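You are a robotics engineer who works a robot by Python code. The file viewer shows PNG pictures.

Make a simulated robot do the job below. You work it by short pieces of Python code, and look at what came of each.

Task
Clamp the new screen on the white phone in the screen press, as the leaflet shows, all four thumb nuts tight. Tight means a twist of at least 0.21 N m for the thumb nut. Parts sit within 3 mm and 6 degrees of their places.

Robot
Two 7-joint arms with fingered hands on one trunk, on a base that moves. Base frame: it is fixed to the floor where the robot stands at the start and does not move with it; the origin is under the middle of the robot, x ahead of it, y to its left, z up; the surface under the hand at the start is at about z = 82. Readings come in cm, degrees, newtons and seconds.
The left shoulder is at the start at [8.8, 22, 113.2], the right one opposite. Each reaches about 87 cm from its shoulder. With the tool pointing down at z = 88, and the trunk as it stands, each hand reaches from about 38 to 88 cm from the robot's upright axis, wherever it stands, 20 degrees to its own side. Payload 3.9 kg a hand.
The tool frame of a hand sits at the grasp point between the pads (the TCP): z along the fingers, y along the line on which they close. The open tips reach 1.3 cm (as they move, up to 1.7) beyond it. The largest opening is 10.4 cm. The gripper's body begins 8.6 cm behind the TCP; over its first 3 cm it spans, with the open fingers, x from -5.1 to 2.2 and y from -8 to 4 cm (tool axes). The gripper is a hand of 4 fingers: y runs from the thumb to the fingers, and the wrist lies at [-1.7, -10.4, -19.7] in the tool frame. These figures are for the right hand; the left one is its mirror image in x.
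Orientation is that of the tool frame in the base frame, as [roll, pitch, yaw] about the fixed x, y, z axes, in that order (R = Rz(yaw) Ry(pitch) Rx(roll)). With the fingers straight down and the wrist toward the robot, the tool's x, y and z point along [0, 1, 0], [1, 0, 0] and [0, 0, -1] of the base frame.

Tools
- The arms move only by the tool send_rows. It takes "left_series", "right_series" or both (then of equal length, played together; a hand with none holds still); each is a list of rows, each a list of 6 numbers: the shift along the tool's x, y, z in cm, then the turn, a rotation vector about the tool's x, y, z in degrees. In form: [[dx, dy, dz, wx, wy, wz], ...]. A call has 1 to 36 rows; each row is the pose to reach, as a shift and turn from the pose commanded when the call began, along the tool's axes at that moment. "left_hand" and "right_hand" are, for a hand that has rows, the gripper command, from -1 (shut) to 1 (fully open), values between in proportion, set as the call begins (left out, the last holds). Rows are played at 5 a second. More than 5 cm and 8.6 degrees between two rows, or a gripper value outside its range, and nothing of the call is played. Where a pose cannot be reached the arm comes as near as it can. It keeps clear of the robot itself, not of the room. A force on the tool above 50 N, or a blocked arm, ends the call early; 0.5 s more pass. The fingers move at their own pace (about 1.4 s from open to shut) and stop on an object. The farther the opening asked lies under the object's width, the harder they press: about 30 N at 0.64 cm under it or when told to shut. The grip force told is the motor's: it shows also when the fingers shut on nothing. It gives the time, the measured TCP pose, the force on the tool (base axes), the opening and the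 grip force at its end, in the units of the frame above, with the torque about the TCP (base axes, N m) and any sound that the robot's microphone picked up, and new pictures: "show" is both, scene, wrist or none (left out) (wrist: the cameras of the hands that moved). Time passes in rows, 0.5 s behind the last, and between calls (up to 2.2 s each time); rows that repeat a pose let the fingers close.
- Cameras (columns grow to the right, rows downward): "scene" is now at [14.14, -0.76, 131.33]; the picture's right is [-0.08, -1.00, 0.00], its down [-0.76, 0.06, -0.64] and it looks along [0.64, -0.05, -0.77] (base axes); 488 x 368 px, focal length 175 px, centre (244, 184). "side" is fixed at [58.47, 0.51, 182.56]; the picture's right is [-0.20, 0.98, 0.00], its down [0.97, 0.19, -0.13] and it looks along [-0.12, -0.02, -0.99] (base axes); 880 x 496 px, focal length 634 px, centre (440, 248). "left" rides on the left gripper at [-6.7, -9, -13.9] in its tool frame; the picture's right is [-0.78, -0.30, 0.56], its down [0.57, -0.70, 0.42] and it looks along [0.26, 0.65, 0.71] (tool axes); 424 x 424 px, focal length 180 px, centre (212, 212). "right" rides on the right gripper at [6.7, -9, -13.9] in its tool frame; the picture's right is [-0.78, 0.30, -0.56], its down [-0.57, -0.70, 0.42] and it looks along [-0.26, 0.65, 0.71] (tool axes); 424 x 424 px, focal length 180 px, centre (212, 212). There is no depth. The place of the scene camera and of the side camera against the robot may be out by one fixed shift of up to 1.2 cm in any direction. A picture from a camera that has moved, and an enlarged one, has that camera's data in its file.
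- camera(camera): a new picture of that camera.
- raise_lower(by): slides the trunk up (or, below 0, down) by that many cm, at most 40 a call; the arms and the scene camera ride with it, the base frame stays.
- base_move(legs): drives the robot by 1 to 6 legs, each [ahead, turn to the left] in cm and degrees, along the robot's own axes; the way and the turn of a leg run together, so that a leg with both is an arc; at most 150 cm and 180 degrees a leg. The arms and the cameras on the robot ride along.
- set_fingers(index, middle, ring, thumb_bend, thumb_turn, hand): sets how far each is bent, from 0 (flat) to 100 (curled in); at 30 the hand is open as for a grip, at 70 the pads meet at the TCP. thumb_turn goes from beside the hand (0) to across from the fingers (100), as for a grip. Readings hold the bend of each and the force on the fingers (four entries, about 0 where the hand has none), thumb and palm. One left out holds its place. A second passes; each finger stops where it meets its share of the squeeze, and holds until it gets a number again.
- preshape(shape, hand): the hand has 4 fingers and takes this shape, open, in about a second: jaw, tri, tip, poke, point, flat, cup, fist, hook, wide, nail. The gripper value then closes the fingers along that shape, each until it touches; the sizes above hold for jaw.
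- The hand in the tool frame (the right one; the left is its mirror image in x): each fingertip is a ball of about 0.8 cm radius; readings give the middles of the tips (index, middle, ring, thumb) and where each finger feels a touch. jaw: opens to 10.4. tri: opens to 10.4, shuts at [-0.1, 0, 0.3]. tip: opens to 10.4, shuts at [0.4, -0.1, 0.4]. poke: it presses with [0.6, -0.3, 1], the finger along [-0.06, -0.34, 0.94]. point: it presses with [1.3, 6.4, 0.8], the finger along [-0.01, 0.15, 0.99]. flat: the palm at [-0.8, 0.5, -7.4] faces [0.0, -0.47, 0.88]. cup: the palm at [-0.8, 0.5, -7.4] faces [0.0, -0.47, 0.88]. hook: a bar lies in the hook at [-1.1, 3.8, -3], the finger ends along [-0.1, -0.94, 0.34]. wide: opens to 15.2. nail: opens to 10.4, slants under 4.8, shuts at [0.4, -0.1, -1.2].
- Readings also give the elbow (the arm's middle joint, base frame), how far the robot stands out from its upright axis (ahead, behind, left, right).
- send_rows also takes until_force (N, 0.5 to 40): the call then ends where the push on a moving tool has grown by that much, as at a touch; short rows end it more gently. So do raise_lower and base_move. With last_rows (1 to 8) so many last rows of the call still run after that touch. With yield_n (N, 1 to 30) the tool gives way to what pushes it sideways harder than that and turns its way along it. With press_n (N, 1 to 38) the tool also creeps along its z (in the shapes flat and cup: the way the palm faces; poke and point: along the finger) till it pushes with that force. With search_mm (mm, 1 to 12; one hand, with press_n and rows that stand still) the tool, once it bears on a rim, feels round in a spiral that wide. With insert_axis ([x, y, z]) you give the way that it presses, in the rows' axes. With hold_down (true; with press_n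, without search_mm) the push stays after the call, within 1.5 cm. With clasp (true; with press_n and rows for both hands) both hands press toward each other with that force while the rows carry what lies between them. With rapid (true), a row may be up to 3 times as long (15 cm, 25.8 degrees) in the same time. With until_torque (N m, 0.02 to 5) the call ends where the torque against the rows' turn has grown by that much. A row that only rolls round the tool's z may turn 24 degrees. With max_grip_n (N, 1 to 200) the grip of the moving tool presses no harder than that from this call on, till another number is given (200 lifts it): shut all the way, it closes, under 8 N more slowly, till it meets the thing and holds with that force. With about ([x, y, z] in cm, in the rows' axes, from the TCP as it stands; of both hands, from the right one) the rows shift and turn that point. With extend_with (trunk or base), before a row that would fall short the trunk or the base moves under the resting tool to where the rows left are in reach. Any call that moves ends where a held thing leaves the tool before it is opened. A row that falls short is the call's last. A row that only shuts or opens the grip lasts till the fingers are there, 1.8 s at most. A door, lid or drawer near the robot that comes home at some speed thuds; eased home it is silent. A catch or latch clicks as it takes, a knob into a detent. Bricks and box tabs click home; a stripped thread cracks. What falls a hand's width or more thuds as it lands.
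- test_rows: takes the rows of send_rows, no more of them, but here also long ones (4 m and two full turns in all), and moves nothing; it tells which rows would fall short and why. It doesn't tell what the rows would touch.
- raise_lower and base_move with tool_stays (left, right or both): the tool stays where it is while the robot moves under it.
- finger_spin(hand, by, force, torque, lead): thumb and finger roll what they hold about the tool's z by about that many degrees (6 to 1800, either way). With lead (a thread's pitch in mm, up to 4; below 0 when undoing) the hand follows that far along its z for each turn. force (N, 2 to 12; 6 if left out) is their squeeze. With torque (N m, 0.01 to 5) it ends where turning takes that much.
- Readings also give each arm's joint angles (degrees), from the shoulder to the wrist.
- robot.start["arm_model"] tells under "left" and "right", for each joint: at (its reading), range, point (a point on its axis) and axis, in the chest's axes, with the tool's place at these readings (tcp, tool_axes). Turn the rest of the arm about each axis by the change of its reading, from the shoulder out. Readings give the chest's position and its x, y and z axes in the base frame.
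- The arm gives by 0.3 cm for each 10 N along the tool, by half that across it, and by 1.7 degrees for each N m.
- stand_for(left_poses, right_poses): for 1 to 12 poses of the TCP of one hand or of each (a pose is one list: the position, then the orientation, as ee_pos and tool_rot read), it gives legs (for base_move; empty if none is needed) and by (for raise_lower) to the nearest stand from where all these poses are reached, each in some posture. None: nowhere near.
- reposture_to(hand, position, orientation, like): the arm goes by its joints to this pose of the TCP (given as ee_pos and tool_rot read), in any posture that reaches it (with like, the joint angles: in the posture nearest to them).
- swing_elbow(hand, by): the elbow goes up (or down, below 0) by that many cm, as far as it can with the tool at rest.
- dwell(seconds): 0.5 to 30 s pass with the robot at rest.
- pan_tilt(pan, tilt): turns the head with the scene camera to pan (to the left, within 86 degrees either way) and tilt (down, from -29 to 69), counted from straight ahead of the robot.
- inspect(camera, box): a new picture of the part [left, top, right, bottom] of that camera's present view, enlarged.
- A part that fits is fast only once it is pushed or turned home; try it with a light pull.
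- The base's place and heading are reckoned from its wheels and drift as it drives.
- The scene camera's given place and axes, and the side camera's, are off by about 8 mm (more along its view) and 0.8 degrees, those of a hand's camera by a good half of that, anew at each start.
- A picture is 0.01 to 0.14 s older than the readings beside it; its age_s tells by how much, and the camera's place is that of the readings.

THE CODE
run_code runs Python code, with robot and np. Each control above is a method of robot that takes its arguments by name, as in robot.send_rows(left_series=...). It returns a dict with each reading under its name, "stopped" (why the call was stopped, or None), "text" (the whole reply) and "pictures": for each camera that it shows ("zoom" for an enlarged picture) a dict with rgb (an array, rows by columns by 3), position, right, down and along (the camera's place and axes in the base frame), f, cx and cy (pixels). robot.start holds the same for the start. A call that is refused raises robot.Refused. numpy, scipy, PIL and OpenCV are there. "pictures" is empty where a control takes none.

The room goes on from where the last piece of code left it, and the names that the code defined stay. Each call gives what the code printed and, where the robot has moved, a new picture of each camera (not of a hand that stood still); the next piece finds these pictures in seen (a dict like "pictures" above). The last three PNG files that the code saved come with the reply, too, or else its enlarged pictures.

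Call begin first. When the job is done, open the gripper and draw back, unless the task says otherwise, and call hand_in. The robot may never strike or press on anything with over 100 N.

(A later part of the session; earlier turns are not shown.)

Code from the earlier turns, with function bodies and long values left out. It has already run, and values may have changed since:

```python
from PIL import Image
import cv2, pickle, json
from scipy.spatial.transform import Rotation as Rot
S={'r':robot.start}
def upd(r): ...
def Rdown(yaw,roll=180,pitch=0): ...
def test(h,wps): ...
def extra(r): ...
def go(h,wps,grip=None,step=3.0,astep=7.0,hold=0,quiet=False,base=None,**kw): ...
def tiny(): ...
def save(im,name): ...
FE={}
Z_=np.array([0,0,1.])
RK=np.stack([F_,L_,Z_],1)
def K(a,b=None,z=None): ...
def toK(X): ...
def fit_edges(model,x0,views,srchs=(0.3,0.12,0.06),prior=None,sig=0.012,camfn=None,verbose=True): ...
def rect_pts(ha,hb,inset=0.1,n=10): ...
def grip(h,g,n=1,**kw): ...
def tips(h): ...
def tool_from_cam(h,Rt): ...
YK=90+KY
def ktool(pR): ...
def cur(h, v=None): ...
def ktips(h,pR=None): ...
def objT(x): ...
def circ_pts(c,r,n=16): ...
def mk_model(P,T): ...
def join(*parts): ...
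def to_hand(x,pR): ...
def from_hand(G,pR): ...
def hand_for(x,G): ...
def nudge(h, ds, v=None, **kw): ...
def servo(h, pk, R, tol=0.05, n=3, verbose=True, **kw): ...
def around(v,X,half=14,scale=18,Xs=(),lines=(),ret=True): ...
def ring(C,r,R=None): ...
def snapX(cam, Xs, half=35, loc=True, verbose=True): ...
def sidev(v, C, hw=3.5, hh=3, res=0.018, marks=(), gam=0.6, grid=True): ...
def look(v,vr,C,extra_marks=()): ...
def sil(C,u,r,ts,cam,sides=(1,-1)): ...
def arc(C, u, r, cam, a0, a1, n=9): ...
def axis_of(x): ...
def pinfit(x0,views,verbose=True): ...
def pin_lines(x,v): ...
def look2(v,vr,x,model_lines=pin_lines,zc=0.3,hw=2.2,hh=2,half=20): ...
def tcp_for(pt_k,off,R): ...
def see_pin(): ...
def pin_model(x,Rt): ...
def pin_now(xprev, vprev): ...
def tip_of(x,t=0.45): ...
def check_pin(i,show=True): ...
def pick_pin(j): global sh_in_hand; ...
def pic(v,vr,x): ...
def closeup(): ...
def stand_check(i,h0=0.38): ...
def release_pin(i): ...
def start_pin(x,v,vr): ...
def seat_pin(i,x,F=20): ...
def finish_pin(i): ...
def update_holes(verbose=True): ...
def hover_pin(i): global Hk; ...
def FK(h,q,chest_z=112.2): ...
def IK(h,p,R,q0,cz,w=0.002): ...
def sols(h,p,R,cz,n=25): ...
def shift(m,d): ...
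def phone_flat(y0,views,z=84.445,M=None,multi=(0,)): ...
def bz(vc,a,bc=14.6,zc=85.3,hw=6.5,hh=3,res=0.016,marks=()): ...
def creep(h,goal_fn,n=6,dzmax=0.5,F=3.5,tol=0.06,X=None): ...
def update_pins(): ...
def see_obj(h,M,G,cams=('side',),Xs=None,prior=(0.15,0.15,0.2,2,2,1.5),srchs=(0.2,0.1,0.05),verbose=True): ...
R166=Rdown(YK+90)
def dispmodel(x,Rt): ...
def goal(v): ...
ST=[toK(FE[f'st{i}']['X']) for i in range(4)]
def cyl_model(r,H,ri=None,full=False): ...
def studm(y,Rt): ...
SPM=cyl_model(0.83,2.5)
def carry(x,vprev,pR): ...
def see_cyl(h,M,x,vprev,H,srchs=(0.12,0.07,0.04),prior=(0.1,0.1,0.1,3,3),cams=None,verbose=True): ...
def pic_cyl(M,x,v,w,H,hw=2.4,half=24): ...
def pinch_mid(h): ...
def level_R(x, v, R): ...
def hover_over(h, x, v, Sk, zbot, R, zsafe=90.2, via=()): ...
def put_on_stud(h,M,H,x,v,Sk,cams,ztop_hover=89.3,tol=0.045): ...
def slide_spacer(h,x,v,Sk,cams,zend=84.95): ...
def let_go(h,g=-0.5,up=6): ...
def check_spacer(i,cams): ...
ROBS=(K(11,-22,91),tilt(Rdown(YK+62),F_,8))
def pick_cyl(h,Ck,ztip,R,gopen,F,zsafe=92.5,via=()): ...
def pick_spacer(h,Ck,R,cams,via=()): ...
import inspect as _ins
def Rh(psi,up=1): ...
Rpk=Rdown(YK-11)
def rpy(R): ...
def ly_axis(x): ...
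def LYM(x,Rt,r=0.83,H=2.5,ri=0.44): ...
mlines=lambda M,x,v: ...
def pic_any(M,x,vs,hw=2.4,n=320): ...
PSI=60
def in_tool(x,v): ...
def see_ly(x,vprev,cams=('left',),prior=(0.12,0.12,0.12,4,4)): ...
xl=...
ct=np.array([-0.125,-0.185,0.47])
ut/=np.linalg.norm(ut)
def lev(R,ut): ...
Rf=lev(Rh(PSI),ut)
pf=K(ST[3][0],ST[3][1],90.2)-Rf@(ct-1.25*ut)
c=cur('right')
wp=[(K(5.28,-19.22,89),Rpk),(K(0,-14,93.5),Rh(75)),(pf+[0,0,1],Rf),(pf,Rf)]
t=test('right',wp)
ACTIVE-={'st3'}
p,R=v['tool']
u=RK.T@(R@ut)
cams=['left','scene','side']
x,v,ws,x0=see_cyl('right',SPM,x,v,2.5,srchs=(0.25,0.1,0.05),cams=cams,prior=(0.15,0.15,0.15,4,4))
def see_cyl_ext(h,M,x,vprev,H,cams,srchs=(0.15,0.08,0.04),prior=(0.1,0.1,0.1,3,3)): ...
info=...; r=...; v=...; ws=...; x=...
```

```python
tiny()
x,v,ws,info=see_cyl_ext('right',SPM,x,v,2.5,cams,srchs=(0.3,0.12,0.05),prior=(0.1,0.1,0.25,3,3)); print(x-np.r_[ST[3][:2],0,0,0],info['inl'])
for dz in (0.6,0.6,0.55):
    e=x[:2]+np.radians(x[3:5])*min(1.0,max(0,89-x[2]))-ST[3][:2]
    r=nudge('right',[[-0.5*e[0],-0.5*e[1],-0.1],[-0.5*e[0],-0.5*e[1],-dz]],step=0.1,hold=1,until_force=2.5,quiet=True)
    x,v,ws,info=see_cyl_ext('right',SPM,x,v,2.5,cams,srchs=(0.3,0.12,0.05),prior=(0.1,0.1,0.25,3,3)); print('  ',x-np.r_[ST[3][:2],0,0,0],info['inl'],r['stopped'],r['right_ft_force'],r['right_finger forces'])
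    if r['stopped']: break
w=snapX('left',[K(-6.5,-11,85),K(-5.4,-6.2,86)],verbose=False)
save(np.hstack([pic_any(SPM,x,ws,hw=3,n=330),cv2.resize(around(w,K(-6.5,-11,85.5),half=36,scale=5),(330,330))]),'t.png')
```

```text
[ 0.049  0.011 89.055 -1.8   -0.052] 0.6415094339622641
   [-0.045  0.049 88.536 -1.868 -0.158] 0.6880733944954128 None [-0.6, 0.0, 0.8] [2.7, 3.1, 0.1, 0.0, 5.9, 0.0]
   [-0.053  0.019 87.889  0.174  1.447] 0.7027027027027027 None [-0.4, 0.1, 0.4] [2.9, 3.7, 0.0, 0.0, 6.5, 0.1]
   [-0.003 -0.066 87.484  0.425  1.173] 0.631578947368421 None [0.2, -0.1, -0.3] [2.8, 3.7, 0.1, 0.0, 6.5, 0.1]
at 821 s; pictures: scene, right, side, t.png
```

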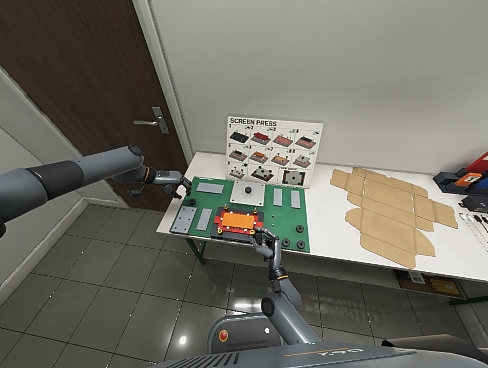

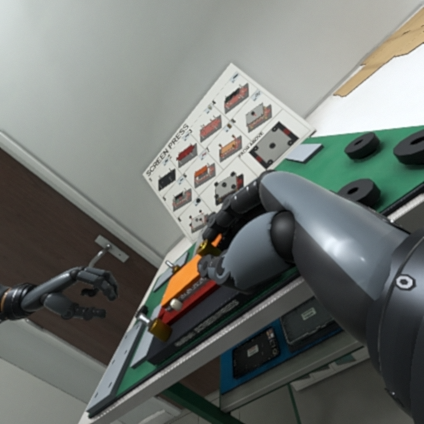

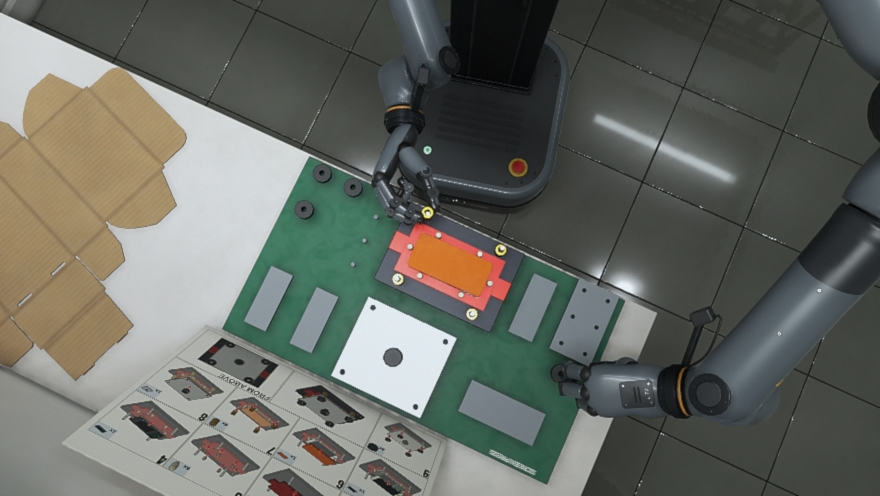

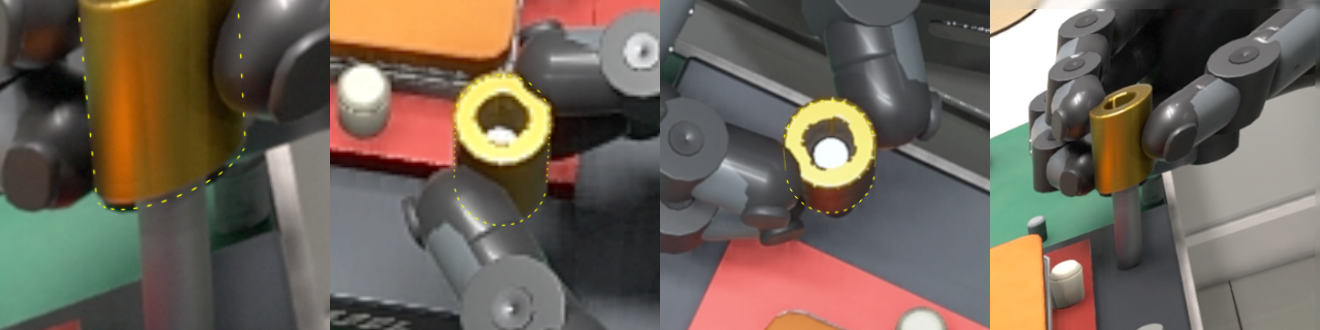

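```python
tiny()
r=nudge('right',[[0,0.02,-0.7]],step=0.1,hold=1,until_force=2.2,quiet=True); print(r['stopped'],r['right_ft_force'],r['right_finger forces'])
r=grip('right',-0.55,5); extra(r); print(r['right_opening'],r['right_finger forces'])
r=nudge('right',[[0,0,1],[0,0,6]],step=0.8,hold=1,until_force=4,quiet=True); print('up',r['stopped']); extra(r)
ims=check_spacer(3,['left','scene','side'])
save(np.hstack(ims),'t.png')
```

```text
None [0.0, -0.1, -0.6] [2.7, 3.3, 0.0, 0.0, 5.9, 0.0]
   >> right joints allow a turn about the tool's z of: [20.0, -240.0]
2.26 [0.0, 0.1, 0.0, 0.0, 0.0, 0.0]
up None
   >> right joints allow a turn about the tool's z of: [10.0, -240.0]
fit [-5.465 -6.209 84.447  0.823  0.243] n 116 inl 0.78 med 0.008
at 828 s; pictures: scene, right, side, t.png
```

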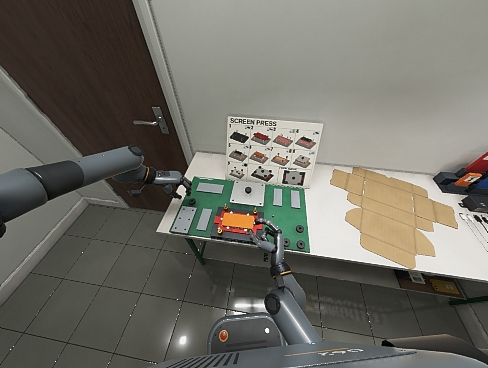

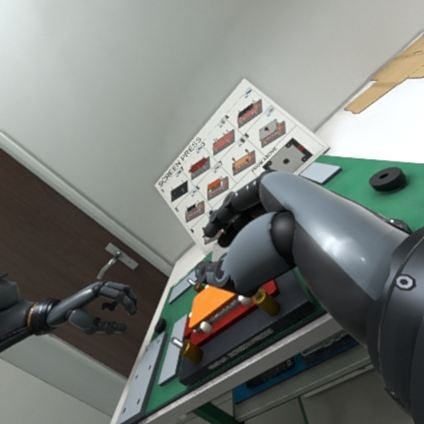

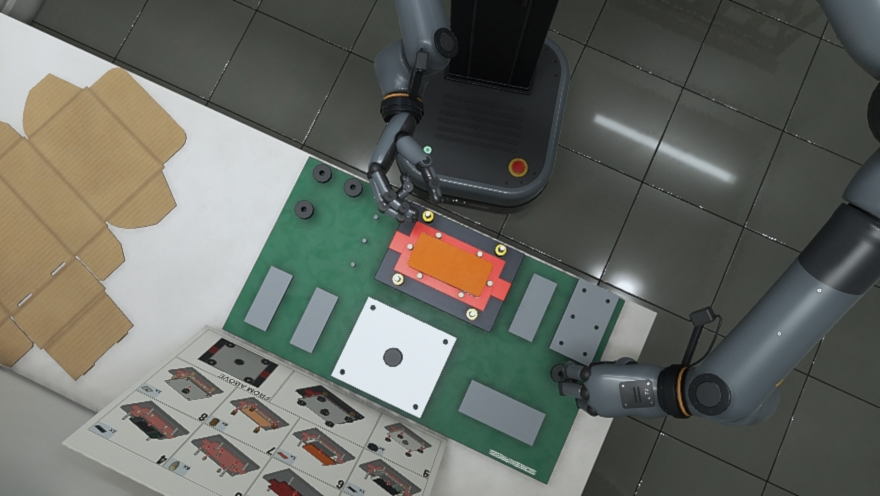

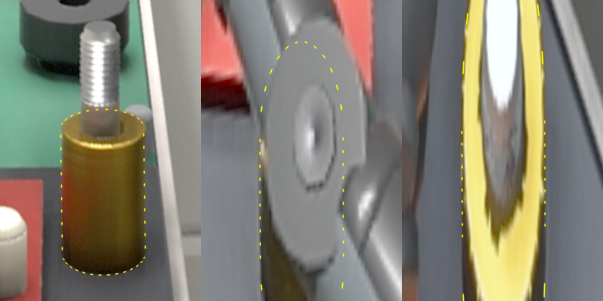

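```python
tiny()
ACTIVE|={'st3'}
c=cur('right')
wp=[(K(0,-14,96),Rh(75)),(K(5.28,-19.22,93),Rpk),(K(9,-21,93),Rdown(YK+30)),ROBS]
t=test('right',wp); print(t[:100]); assert t.startswith('every')
r=go('right',wp,base=c,hold=1,step=2.5,astep=7,quiet=True); print(r['stopped'],r['right_joint angles'])
r=upd(robot.raise_lower(by=-14,tool_stays='both')); print(r['stopped'],r['chest position'],r['right_joint angles'],r['left_joint angles'])
KN=K(16.28,-1.88,86.3)
vs=[snapX(c_,[KN,K(0,0,86.5)]) for c_ in ('right','left','scene','side')]
save(np.hstack([sidev(w,KN,hw=3,hh=3,res=0.015,gam=0.5) for w in vs[:3]]),'t.png')
p=robot.camera(camera='scene')['pictures']['scene']
Image.fromarray(p['rgb']).resize((976,736)).save('u.png')
```

```text
every row is in reach
right fingertips at the last pose, as now bent (base frame): [[55.0, -21.7, 90
None [6.4, 40.9, -11.5, 105.9, 66.0, -62.6, -29.3]
None [0.06, -0.04, 115.29] [12.5, 48.1, -3.4, 117.1, 72.7, -75.0, -16.3] [80.1, 73.4, -87.7, 85.6, 146.7, -50.4, -62.0]
  loc right: n=16 med=0.013 max=0.060 shift [-0.103 -0.081 -0.057 -0.076  0.09   0.015]
  loc left: n=14 med=0.012 max=0.121 shift [-0.071 -0.011  0.067  0.044 -0.034 -0.092]
  loc scene: n=20 med=0.007 max=0.029 shift [-0.019  0.032  0.006  0.005  0.022  0.001]
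at 837 s; pictures: scene, right, side, t.png, u.png
```

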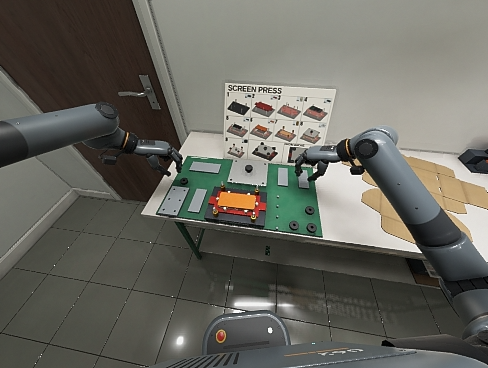

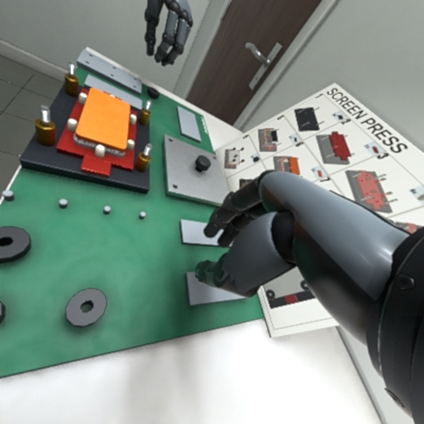

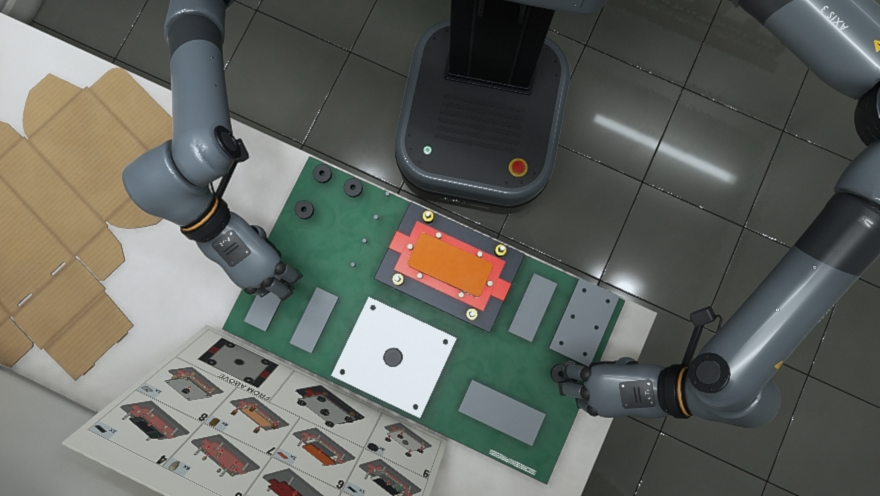

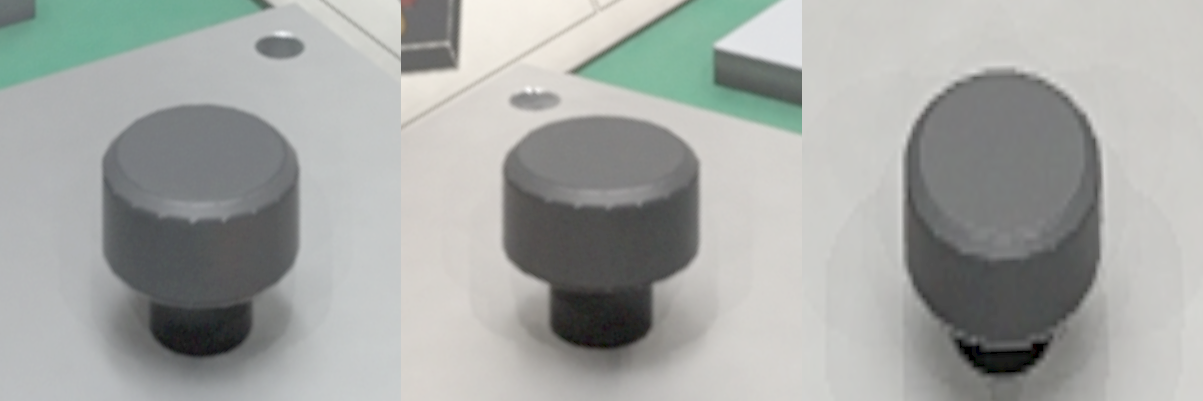

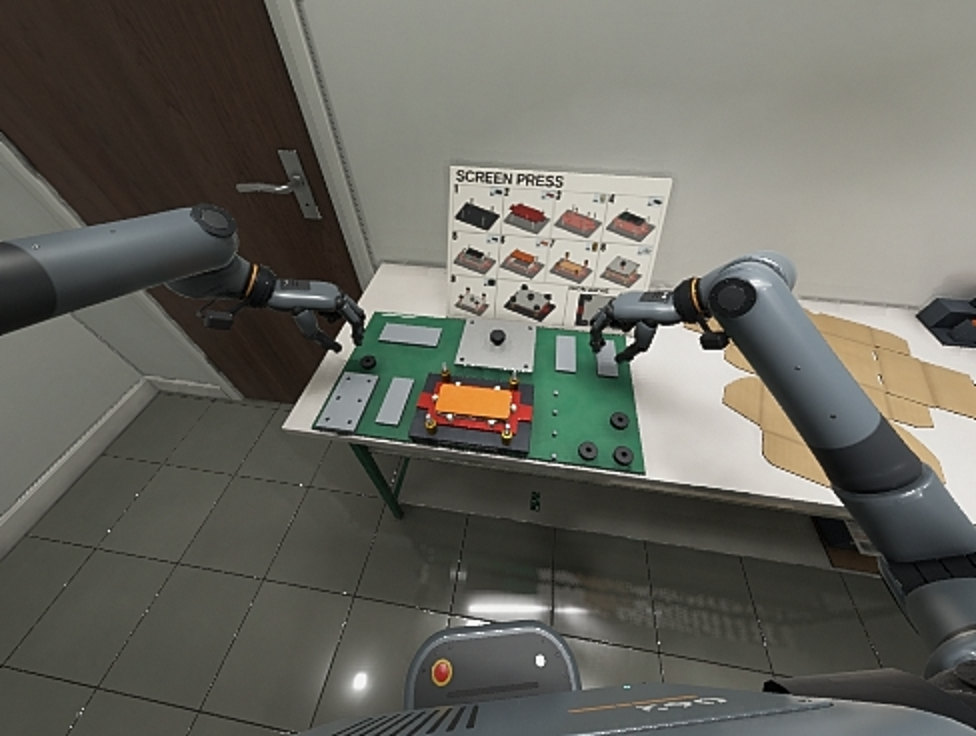

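```python
tiny()
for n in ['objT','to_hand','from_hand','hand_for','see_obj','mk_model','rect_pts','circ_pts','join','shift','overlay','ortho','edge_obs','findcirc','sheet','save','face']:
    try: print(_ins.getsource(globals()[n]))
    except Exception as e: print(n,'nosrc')
print({k:(toK(FE[k]['X']),round(FE[k]['r'],3),FE[k]['sign']) for k in sorted(FE) if k[:2] in('th','nu','st')})
vs=[snapX(c_,[K(0,b,86.2) for b in (-5,0,5)]+[K(a,0,86.2) for a in (-3,3)]) for c_ in ('right','left','scene','side')]
save(np.vstack([np.hstack([cv2.resize(around(w,K(0,0,86),half=hf,scale=6),(600,600)) for w,hf in pr]) for pr in (((vs[0],60),(vs[1],60)),((vs[2],38),(vs[3],70)))]),'t.png')
```

```text
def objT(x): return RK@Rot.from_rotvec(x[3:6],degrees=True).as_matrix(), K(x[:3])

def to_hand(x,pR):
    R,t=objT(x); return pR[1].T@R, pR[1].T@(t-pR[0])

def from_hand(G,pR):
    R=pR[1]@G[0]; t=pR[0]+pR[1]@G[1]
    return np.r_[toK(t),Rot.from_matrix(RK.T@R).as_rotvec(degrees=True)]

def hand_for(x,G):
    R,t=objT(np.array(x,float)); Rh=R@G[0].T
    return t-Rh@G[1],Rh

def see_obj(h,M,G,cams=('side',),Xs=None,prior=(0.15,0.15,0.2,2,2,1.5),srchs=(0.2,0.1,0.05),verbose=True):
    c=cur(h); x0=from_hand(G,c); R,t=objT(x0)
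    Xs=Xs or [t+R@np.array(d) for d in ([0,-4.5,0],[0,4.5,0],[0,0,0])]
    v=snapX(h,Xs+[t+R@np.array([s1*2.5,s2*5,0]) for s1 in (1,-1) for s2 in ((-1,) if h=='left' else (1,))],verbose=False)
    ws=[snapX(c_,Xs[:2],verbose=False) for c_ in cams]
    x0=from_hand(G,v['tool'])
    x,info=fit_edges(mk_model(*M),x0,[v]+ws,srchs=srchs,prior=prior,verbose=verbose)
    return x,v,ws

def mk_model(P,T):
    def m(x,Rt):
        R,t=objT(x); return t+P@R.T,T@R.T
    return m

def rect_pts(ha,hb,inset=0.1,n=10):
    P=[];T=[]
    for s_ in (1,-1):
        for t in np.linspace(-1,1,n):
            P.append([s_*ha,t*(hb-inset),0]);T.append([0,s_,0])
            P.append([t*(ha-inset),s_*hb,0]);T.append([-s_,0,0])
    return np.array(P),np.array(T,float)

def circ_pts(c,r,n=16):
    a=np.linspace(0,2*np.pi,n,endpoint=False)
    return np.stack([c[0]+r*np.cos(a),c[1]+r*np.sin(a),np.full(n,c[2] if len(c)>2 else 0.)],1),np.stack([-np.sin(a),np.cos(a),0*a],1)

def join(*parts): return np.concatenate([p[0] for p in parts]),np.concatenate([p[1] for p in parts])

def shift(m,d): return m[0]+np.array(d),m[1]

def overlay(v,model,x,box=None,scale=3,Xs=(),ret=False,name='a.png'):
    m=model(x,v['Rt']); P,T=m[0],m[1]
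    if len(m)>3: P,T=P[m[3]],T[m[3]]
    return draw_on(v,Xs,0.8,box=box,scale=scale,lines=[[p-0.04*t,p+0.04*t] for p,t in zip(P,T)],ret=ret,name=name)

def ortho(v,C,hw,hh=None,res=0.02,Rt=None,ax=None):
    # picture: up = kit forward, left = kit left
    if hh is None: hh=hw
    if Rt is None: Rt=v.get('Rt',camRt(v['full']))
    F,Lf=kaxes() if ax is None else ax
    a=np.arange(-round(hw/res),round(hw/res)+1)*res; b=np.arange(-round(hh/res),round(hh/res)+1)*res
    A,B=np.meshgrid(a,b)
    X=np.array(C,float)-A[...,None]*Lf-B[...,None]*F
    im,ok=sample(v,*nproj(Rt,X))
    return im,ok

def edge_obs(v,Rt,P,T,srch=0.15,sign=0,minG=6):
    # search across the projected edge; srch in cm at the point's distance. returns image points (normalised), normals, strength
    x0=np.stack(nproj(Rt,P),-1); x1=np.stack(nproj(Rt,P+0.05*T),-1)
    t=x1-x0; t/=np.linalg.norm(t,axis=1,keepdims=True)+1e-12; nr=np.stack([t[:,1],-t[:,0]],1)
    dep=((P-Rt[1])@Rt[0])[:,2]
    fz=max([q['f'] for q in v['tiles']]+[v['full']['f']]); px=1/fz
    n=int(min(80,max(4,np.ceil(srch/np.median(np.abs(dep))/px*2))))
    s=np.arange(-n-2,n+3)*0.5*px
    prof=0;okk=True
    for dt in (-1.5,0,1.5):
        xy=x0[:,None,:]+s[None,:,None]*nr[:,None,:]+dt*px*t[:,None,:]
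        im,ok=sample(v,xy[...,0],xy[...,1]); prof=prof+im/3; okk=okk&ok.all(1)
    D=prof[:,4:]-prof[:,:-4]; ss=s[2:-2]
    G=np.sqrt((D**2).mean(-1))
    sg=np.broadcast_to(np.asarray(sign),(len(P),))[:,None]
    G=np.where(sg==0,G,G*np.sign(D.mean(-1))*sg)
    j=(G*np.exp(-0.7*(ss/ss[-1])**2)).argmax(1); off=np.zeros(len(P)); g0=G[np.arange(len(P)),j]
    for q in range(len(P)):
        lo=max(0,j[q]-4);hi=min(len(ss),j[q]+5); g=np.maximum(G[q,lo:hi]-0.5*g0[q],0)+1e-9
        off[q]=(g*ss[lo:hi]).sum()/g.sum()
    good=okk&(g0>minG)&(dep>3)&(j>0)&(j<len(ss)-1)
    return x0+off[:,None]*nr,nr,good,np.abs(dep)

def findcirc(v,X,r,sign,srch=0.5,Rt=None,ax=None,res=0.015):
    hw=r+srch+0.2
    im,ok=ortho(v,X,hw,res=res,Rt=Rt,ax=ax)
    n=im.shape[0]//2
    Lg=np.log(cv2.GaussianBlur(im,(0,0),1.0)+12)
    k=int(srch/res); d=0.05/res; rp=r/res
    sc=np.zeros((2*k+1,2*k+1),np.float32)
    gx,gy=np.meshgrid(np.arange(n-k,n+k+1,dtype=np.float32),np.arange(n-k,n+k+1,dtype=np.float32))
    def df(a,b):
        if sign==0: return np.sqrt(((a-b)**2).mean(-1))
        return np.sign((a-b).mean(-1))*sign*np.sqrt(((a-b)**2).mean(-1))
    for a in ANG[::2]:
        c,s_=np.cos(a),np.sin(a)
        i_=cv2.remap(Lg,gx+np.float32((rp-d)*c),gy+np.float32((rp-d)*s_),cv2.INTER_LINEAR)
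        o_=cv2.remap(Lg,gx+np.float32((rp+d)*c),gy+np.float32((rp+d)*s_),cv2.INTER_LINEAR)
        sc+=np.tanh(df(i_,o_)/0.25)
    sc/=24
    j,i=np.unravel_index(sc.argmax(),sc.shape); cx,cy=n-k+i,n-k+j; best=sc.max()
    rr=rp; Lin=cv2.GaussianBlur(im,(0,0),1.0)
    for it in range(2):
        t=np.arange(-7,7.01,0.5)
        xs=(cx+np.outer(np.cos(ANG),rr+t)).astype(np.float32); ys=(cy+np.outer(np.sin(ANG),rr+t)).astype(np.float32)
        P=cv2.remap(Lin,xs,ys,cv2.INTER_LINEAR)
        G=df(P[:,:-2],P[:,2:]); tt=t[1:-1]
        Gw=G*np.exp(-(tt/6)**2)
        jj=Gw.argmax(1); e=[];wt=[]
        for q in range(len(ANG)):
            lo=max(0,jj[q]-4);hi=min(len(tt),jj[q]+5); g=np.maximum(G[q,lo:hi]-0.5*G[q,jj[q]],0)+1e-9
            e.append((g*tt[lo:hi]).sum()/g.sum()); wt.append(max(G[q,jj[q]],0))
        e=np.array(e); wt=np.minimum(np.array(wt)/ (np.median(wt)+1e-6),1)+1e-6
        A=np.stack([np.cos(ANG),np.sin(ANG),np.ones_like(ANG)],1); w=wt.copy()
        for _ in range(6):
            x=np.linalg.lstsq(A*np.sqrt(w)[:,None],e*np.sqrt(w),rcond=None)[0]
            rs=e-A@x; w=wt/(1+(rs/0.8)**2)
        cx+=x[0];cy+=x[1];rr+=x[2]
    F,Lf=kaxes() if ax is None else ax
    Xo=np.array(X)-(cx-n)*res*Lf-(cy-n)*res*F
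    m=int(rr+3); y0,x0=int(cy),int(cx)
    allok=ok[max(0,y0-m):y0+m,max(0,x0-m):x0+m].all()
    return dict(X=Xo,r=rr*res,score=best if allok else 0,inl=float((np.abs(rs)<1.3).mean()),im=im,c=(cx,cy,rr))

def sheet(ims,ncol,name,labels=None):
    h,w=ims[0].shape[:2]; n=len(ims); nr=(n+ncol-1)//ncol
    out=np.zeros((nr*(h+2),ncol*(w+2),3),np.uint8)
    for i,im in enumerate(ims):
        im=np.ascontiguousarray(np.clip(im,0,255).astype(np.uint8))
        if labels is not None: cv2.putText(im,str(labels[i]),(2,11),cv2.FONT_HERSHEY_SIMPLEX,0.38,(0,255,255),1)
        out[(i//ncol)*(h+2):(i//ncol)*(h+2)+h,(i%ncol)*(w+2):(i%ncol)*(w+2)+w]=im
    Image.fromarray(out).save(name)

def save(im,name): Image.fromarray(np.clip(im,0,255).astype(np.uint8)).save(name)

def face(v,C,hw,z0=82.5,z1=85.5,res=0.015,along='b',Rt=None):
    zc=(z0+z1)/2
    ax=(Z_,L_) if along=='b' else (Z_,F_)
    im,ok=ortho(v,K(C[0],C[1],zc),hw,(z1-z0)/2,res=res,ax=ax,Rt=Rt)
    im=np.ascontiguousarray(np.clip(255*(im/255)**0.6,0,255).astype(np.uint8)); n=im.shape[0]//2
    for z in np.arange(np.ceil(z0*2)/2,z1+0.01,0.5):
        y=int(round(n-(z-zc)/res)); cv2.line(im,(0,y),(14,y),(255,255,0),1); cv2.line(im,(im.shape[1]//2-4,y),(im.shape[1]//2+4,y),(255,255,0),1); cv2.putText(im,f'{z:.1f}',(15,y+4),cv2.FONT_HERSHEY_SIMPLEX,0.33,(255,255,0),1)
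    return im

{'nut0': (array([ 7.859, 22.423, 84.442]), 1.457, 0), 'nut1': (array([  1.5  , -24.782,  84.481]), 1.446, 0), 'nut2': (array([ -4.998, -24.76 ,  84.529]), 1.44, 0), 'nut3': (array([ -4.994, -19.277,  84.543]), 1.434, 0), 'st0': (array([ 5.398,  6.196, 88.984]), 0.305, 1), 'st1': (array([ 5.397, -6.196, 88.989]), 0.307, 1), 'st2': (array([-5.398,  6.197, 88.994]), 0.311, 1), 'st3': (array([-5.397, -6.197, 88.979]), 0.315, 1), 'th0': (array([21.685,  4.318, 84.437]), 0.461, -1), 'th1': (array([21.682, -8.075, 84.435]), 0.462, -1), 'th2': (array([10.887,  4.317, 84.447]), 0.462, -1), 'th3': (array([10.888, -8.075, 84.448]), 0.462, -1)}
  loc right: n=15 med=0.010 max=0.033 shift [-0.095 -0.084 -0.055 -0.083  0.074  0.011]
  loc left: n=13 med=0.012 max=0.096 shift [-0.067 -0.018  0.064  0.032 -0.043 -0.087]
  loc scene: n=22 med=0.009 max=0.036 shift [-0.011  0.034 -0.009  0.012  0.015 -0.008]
at 837 s; pictures: t.png
```

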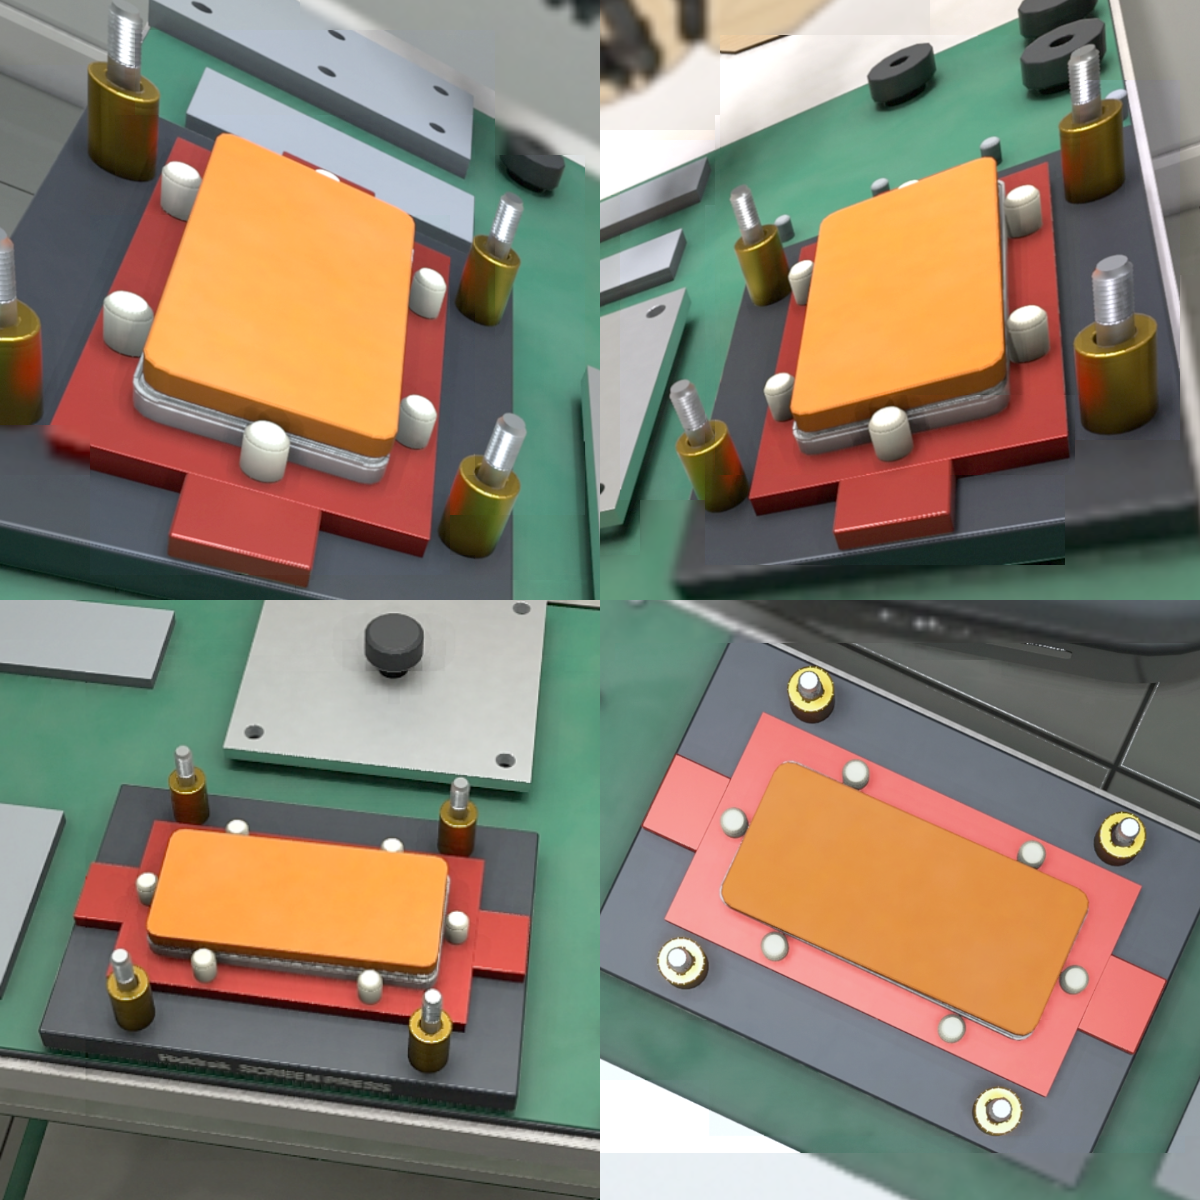

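```python
tiny()
TPM=join(rect_pts(6.6,7.5,0.4,12),*[circ_pts((s1*5.398,s2*6.197,0),0.463,14) for s1 in (1,-1) for s2 in (1,-1)])
xt=np.array([16.285,-1.88,84.44,0,0,0])
R45=Rdown(YK+45)
for nm,R in (('45',R45),('70',Rdown(YK+70)),('90',R166)):
    print(nm,test('right',[(K(16.28,-1.88,92),R),(K(16.28,-1.88,86.5),R),(K(16.28,-1.88,93.5),R),(K(0,0,93.5),R),(K(0,0,89.8),R)])[:120].replace('\n',' | '))
def tp_pts(x): 
    R,t=objT(x); return [t+R@np.array([s1*5.4,s2*6.2,0]) for s1 in (1,-1) for s2 in (1,-1)]
ws=[snapX(c_,tp_pts(xt),verbose=False) for c_ in ('right','left','scene','side')]
xt,info=fit_edges(mk_model(*TPM),xt,ws,srchs=(0.15,0.06),prior=(0.1,0.1,0.1,1,1,1)); print(info)
ACTIVE-={'th0','th1','th2','th3'}
v=pick_cyl('right',[xt[0],xt[1],86.2],86.2,R45,-0.08,18)
print(S['r']['right_joint angles'],ktips('right',v['tool']))
w=snapX('left',[K(xt[0],xt[1],86)],verbose=False)
save(np.hstack([sidev(w,K(xt[0],xt[1],86.3),hw=4,hh=3,res=0.015,gam=0.5),cv2.resize(around(v,K(xt[0],xt[1],86.3),half=30,scale=6),(401,401))]),'t.png')
```

```text
45 every row is in reach | right fingertips at the last pose, as now bent (base frame): [[50.1, 1.8, 89.4], [51.1, 0.1, 89.4]
70 every row is in reach | right fingertips at the last pose, as now bent (base frame): [[49.2, 2.2, 89.4], [50.9, 1.1, 89.4]
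90 every row is in reach | right fingertips at the last pose, as now bent (base frame): [[48.4, 2.2, 89.4], [50.4, 1.7, 89.4]
fit [16.283 -1.881 84.441  0.008 -0.016  0.01 ] n 397 inl 0.92 med 0.005
{'n': 397, 'inl': 0.9219143576826196, 'med': 0.005218574616892988, 'sd': array([0.001, 0.001, 0.001, 0.012, 0.015, 0.01 ])}
opening 4.63 [[1.04, 3.11, 0.4], [-1.06, 3.15, 0.41], [0.0, -3.18, 0.28]]
before pinch [-0.041 -0.044  0.013]
pinch 2.03 [5.7, 7.1, 0.0, 0.0, 11.5, 0.1] [[0.85, 1.96, 0.35], [-1.12, 1.78, 0.43], [0.05, -1.9, 0.27]] [0.76, 0.41, 0.09]
[39.4, 28.5, -37.0, 95.6, 37.2, -71.1, 17.7] [[16.912  0.087 86.218]
 [18.183 -1.428 86.124]
 [18.013 -4.394 92.955]
 [14.76  -3.216 86.285]]
at 845 s; pictures: scene, right, side, t.png
```

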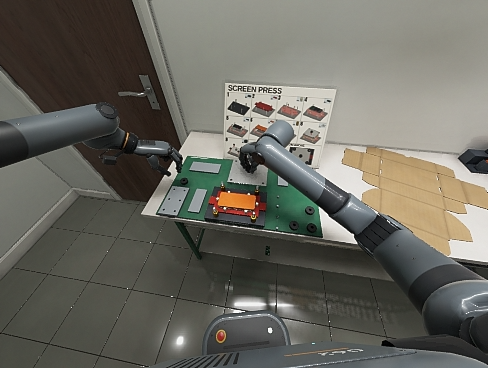

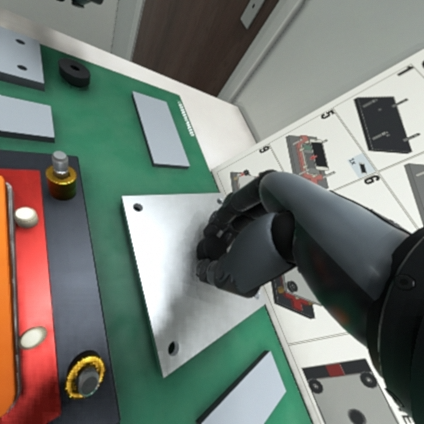

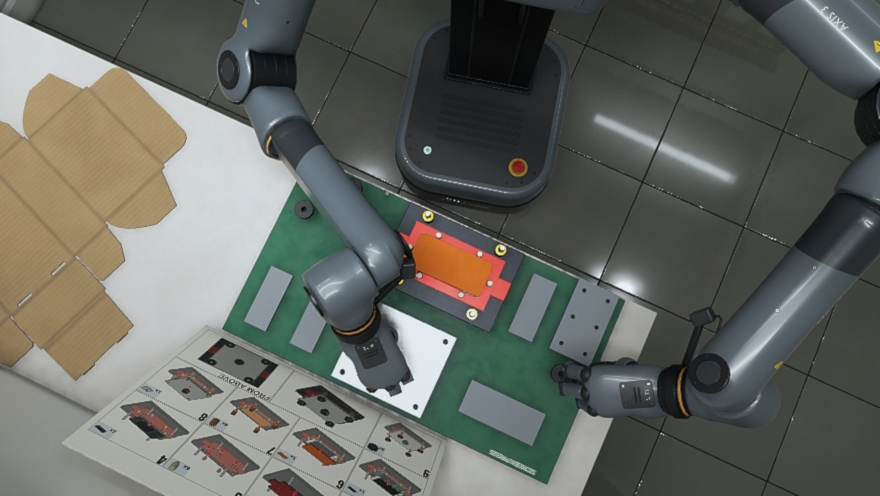

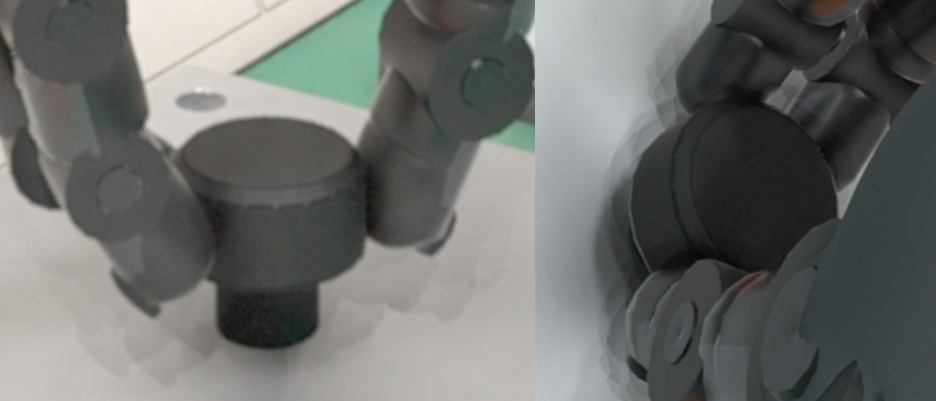

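```python
tiny()
def see_tp(G,cams=('left','scene','side'),prior=(0.2,0.2,0.25,2.5,2.5,1.5),srchs=(0.3,0.12,0.05),verbose=True,h='right'):
    c=cur(h); x0=from_hand(G,c)
    v=snapX(h,tp_pts(x0),verbose=False); ws=[snapX(c_,tp_pts(x0),verbose=False) for c_ in cams]
    x0=from_hand(G,v['tool'])
    x,info=fit_edges(mk_model(*TPM),x0,[v]+ws,srchs=srchs,prior=prior,verbose=verbose)
    return x,v,ws,x0
r=upd(robot.dwell(seconds=1)); print(r['right_finger forces'])
G=to_hand(xt,cur('right'))
x,v,ws,x0=see_tp(G); G=to_hand(x,v['tool'])
r=nudge('right',[[0,0,0.7]],step=0.15,hold=4,quiet=True); print(r['stopped'],r['right_finger forces'],r['right_mean force'],r['right_opening'])
x,v,ws,x0=see_tp(G); print('drift',x-x0); G=to_hand(x,v['tool'])
for k in range(2):
    r=upd(robot.dwell(seconds=3)); print(r['right_finger forces'],r['right_mean force'],r['right_opening'])
    x,v,ws,x0=see_tp(G); print('drift',x-x0); G=to_hand(x,v['tool'])
```

```text
[5.7, 7.1, 0.0, 0.0, 11.6, 0.0]
fit [16.28  -1.888 84.427  0.023 -0.011 -0.015] n 350 inl 0.87 med 0.007
None [8.0, 8.6, 0.0, 0.0, 16.1, 0.0] [-0.23, -0.07, -4.39] 2.02
fit [16.306 -1.735 85.249  0.534  0.958 -1.313] n 355 inl 0.86 med 0.007
drift [-0.047  0.027 -0.022  0.643  0.874 -1.293]
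[7.6, 9.7, 0.1, 0.0, 16.6, 0.0] [0.04, 0.15, -4.24] 2.02
fit [16.323 -1.78  85.237  0.524  1.092 -0.049] n 349 inl 0.87 med 0.008
drift [ 0.018 -0.019 -0.001  0.001  0.137  1.293]
[7.9, 8.9, 0.0, 0.0, 16.2, 0.0] [-0.11, -0.06, -4.33] 2.02
fit [16.307 -1.765 85.235  0.593  1.044 -0.868] n 350 inl 0.87 med 0.008
drift [-0.016  0.015 -0.002  0.069 -0.048 -0.82 ]
at 855 s; pictures: scene, right, side, t.png
```

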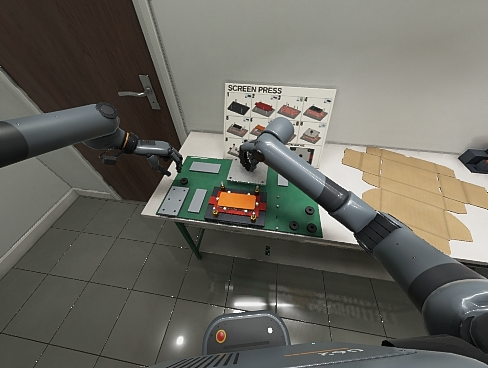

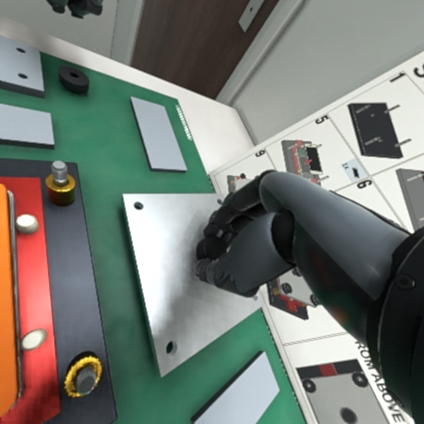

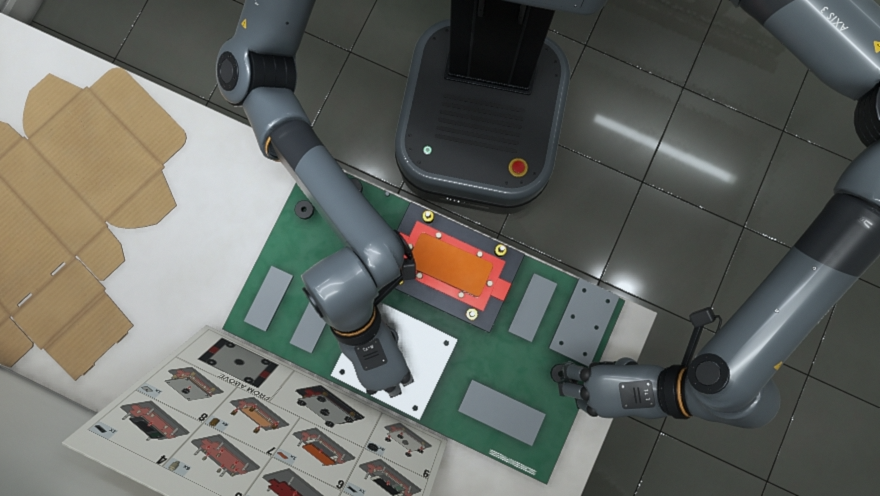

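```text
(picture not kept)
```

```python
tiny()
xm=x.copy(); xm[5]=-0.68; G=to_hand(xm,v['tool'])
c=cur('right')
p1,R1=hand_for([xm[0]-0.5,xm[1],91.2,0,0,0],G); p2,R2=hand_for([0,0,91.2,0,0,0],G); p3,R3=hand_for([0,0,90.7,0,0,0],G)
wp=[(p1,R1),(p2,R2),(p3,R3)]
t=test('right',wp); assert t.startswith('every'),t
r=go('right',wp,base=c,step=0.9,hold=4,quiet=True); print(r['stopped'],r['right_finger forces'],r['right_mean force'],r['right_joint angles'])
ACTIVE-={'st0','st1','st2','st3'}
for k in range(3):
    x,v,ws,x0=see_tp(G); print('drift',x-x0,len(v.get('loc',{})),[len(w.get('loc',{})) for w in ws])
    upd(robot.dwell(seconds=0.7))
save(np.hstack([cv2.resize(around(w,K(0,0,89),half=hf,scale=6),(600,600)) for w,hf in ((ws[0],62),(ws[2],75))]),'t.png')
```

```text
Traceback (most recent call last):
  File "code127", line 7, in <module>
    r=go('right',wp,base=c,step=0.9,hold=4,quiet=True); print(r['stopped'],r['right_finger forces'],r['right_mean force'],r['right_joint angles'])
                                                                                                    ~^^^^^^^^^^^^^^^^^^^^
KeyError: 'right_mean force'
at 856 s; pictures: scene, right, side, t.png
```

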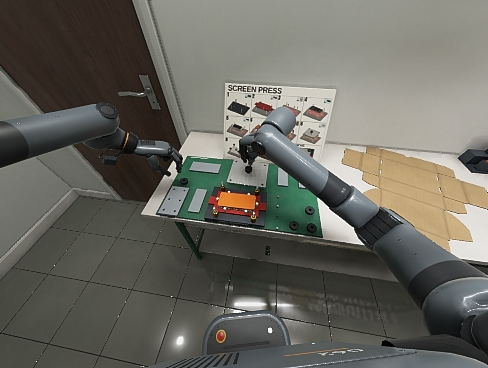

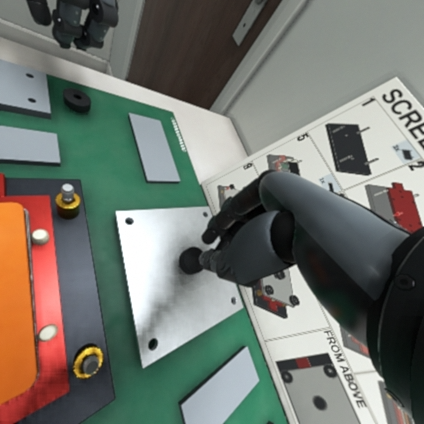

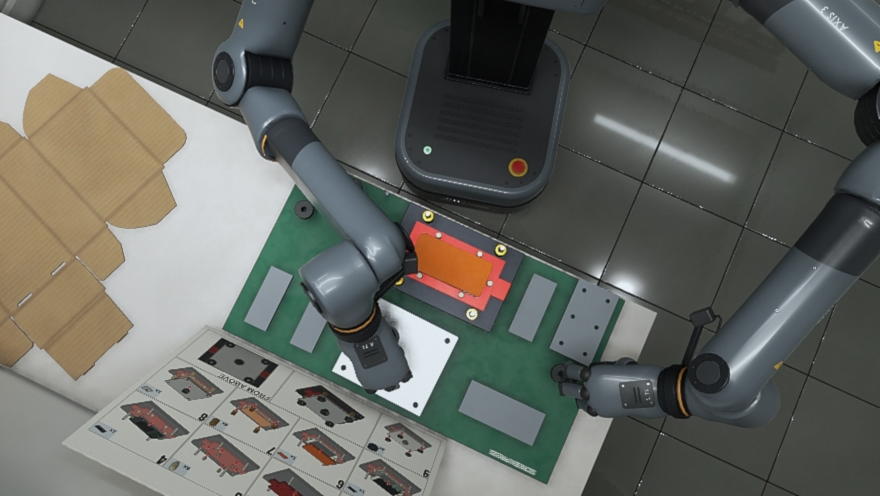

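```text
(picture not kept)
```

```python
tiny()
print(r['text'])
ACTIVE|={'st0','st1','st2','st3'}
ws=[snapX(c_,tp_pts(xt)+[K(xt[:3])],verbose=False) for c_ in ('right','left','scene','side')]
xt2,info=fit_edges(mk_model(*TPM),xt,ws,srchs=(0.8,0.4,0.15,0.06),prior=(0.5,0.5,0.1,1,1,3)); print(info)
save(np.hstack([cv2.resize(around(w,K(xt[:3])+[0,0,2],half=hf,scale=6),(600,600)) for w,hf in ((ws[0],70),(ws[1],50))]),'t.png')
```

```text
clock: 855.8
left_ee_pos: [60.36, 21.92, 91.12]
left_tool_rot: [170.0, 7.0, 20.8]
left_ft_force: [0.0, -0.7, -0.4]
left_torque: [0.0, 0.04, 0.01]
left_opening: 1.74
left_gripper_force: 0.1
left_shape: tri
left_bend: [62.0, 62.0, 95.0, 63.0, 100.0]
left_finger forces: [0.1, 0.1, 0.0, 0.1, 0.0, 0.0]
left_fingertips: [[-0.81, 1.77, 0.4], [1.11, 1.67, 0.53], [2.92, -0.7, -5.41], [0.02, -1.73, 0.29]]
left_joint angles: [80.0, 73.4, -87.7, 85.5, 146.7, -50.4, -62.1]
left_elbow: [27.6, 44.21, 120.67]
right_ee_pos: [63.88, -5.35, 90.39]
right_tool_rot: [179.9, 0.5, 121.7]
right_ft_force: [0.3, 0.0, 0.6]
right_torque: [0.02, -0.03, -0.01]
right_opening: 0.16
right_gripper_force: 0.1
right_shape: tri
right_bend: [67.0, 70.0, 95.0, 69.0, 100.0]
right_finger forces: [0.1, 0.0, 0.0, 0.0, 0.0, 0.0]
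right_fingertips: [[0.85, 1.22, 0.34], [-1.17, 0.68, 0.39], [-3.05, -0.75, -5.45], [0.0, -0.82, 0.37]]
right_joint angles: [42.0, 29.1, -35.4, 98.5, 38.5, -76.1, 18.9]
right_elbow: [29.3, -32.09, 98.05]
right joints allow a turn about the tool's z of: [90.0, -100.0]
trunk travel left (down, up): [-60.6, 33.4]
robot x, y, heading: [-0.05, 0.26, 0.3]
stands out: [69.4, 23.5, 51.5, 39.7]
chest position: [-0.06, -0.03, 115.32]
chest axes: [[1.0, 0.0, -0.0004], [0.0, 1.0, -0.0002], [0.0004, 0.0002, 1.0]]
head pan, tilt: [-4.8, 49.9]
stopped in row 5 (right hand): the held thing left the tool; the commanded pose is now the measured one
fit [15.834 -1.849 84.439  0.007 -0.046 -1.773] n 388 inl 0.90 med 0.007
{'n': 388, 'inl': 0.9020618556701031, 'med': 0.007214815765994732, 'sd': array([0.001, 0.001, 0.002, 0.015, 0.018, 0.01 ])}
at 856 s; pictures: t.png
```

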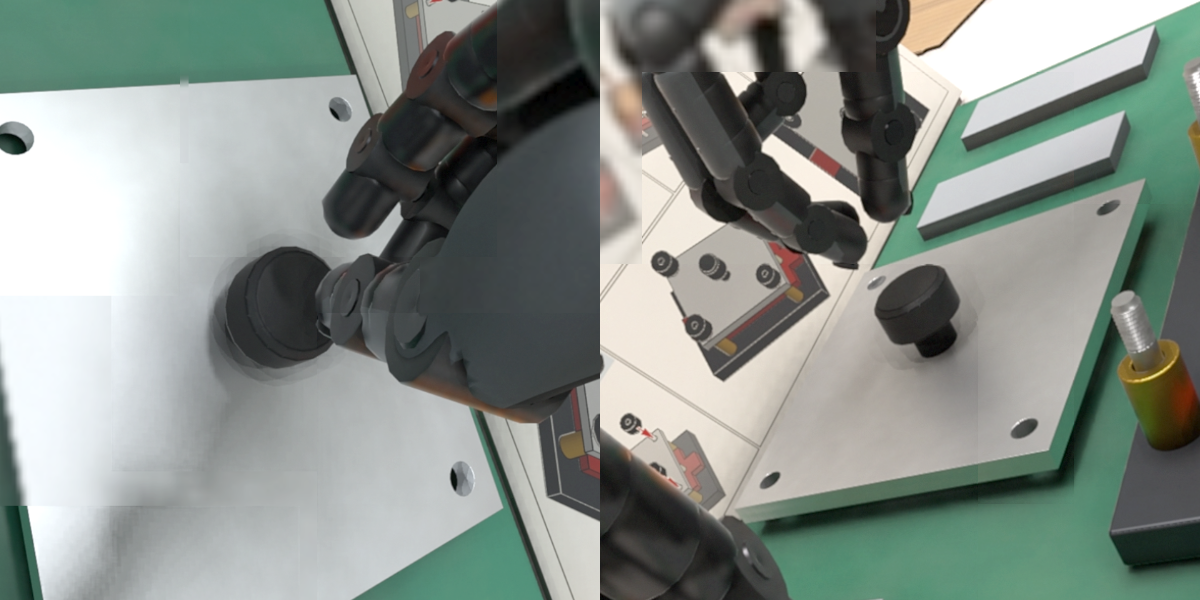

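```python
tiny()
xt=xt2.copy()
R45b=Rdown(YK+45-1.8)
v=pick_cyl('right',[xt[0],xt[1],85.4],85.42,R45b,-0.08,28)
r=upd(robot.dwell(seconds=2)); print(r['right_finger forces'],r['right_mean force'],r['right_opening'],r['right_gripper_force'])
v=snapX('right',[K(xt[0],xt[1],86)],verbose=False)
print(ktips('right',v['tool'])-[xt[0],xt[1],0]); print([ (k,r[k]) for k in r if 'touch' in k])
w=snapX('left',[K(xt[0],xt[1],86)],verbose=False)
save(np.hstack([sidev(w,K(xt[0],xt[1],86.3),hw=4,hh=3,res=0.015,gam=0.5),cv2.resize(around(v,K(xt[0],xt[1],86.3),half=30,scale=6),(401,401))]),'t.png')
```

```text
opening 4.6 [[1.01, 3.13, 0.38], [-1.11, 3.22, 0.43], [0.03, -3.17, 0.31]]
before pinch [-0.086  0.099 -0.061]
pinch 2.05 [9.6, 7.4, 0.0, 0.0, 17.4, 0.0] [[0.77, 1.64, 0.39], [-1.12, 1.71, 0.38], [-0.01, -1.85, 0.19]] [-0.38, 0.14, -0.07]
[9.7, 7.5, 0.0, 0.0, 17.1, 0.0] [0.0, -0.14, 0.06] 2.04 19.8
[[ 0.652  1.703 85.304]
 [ 1.994  0.371 85.308]
 [ 1.685 -2.507 92.036]
 [-1.364 -1.252 85.49 ]]
[('right_touch', [[0.76, 1.38, 0.29], [-0.97, 1.34, 0.12], None, [-0.07, -1.34, 0.14]])]
at 868 s; pictures: scene, right, side, t.png
```

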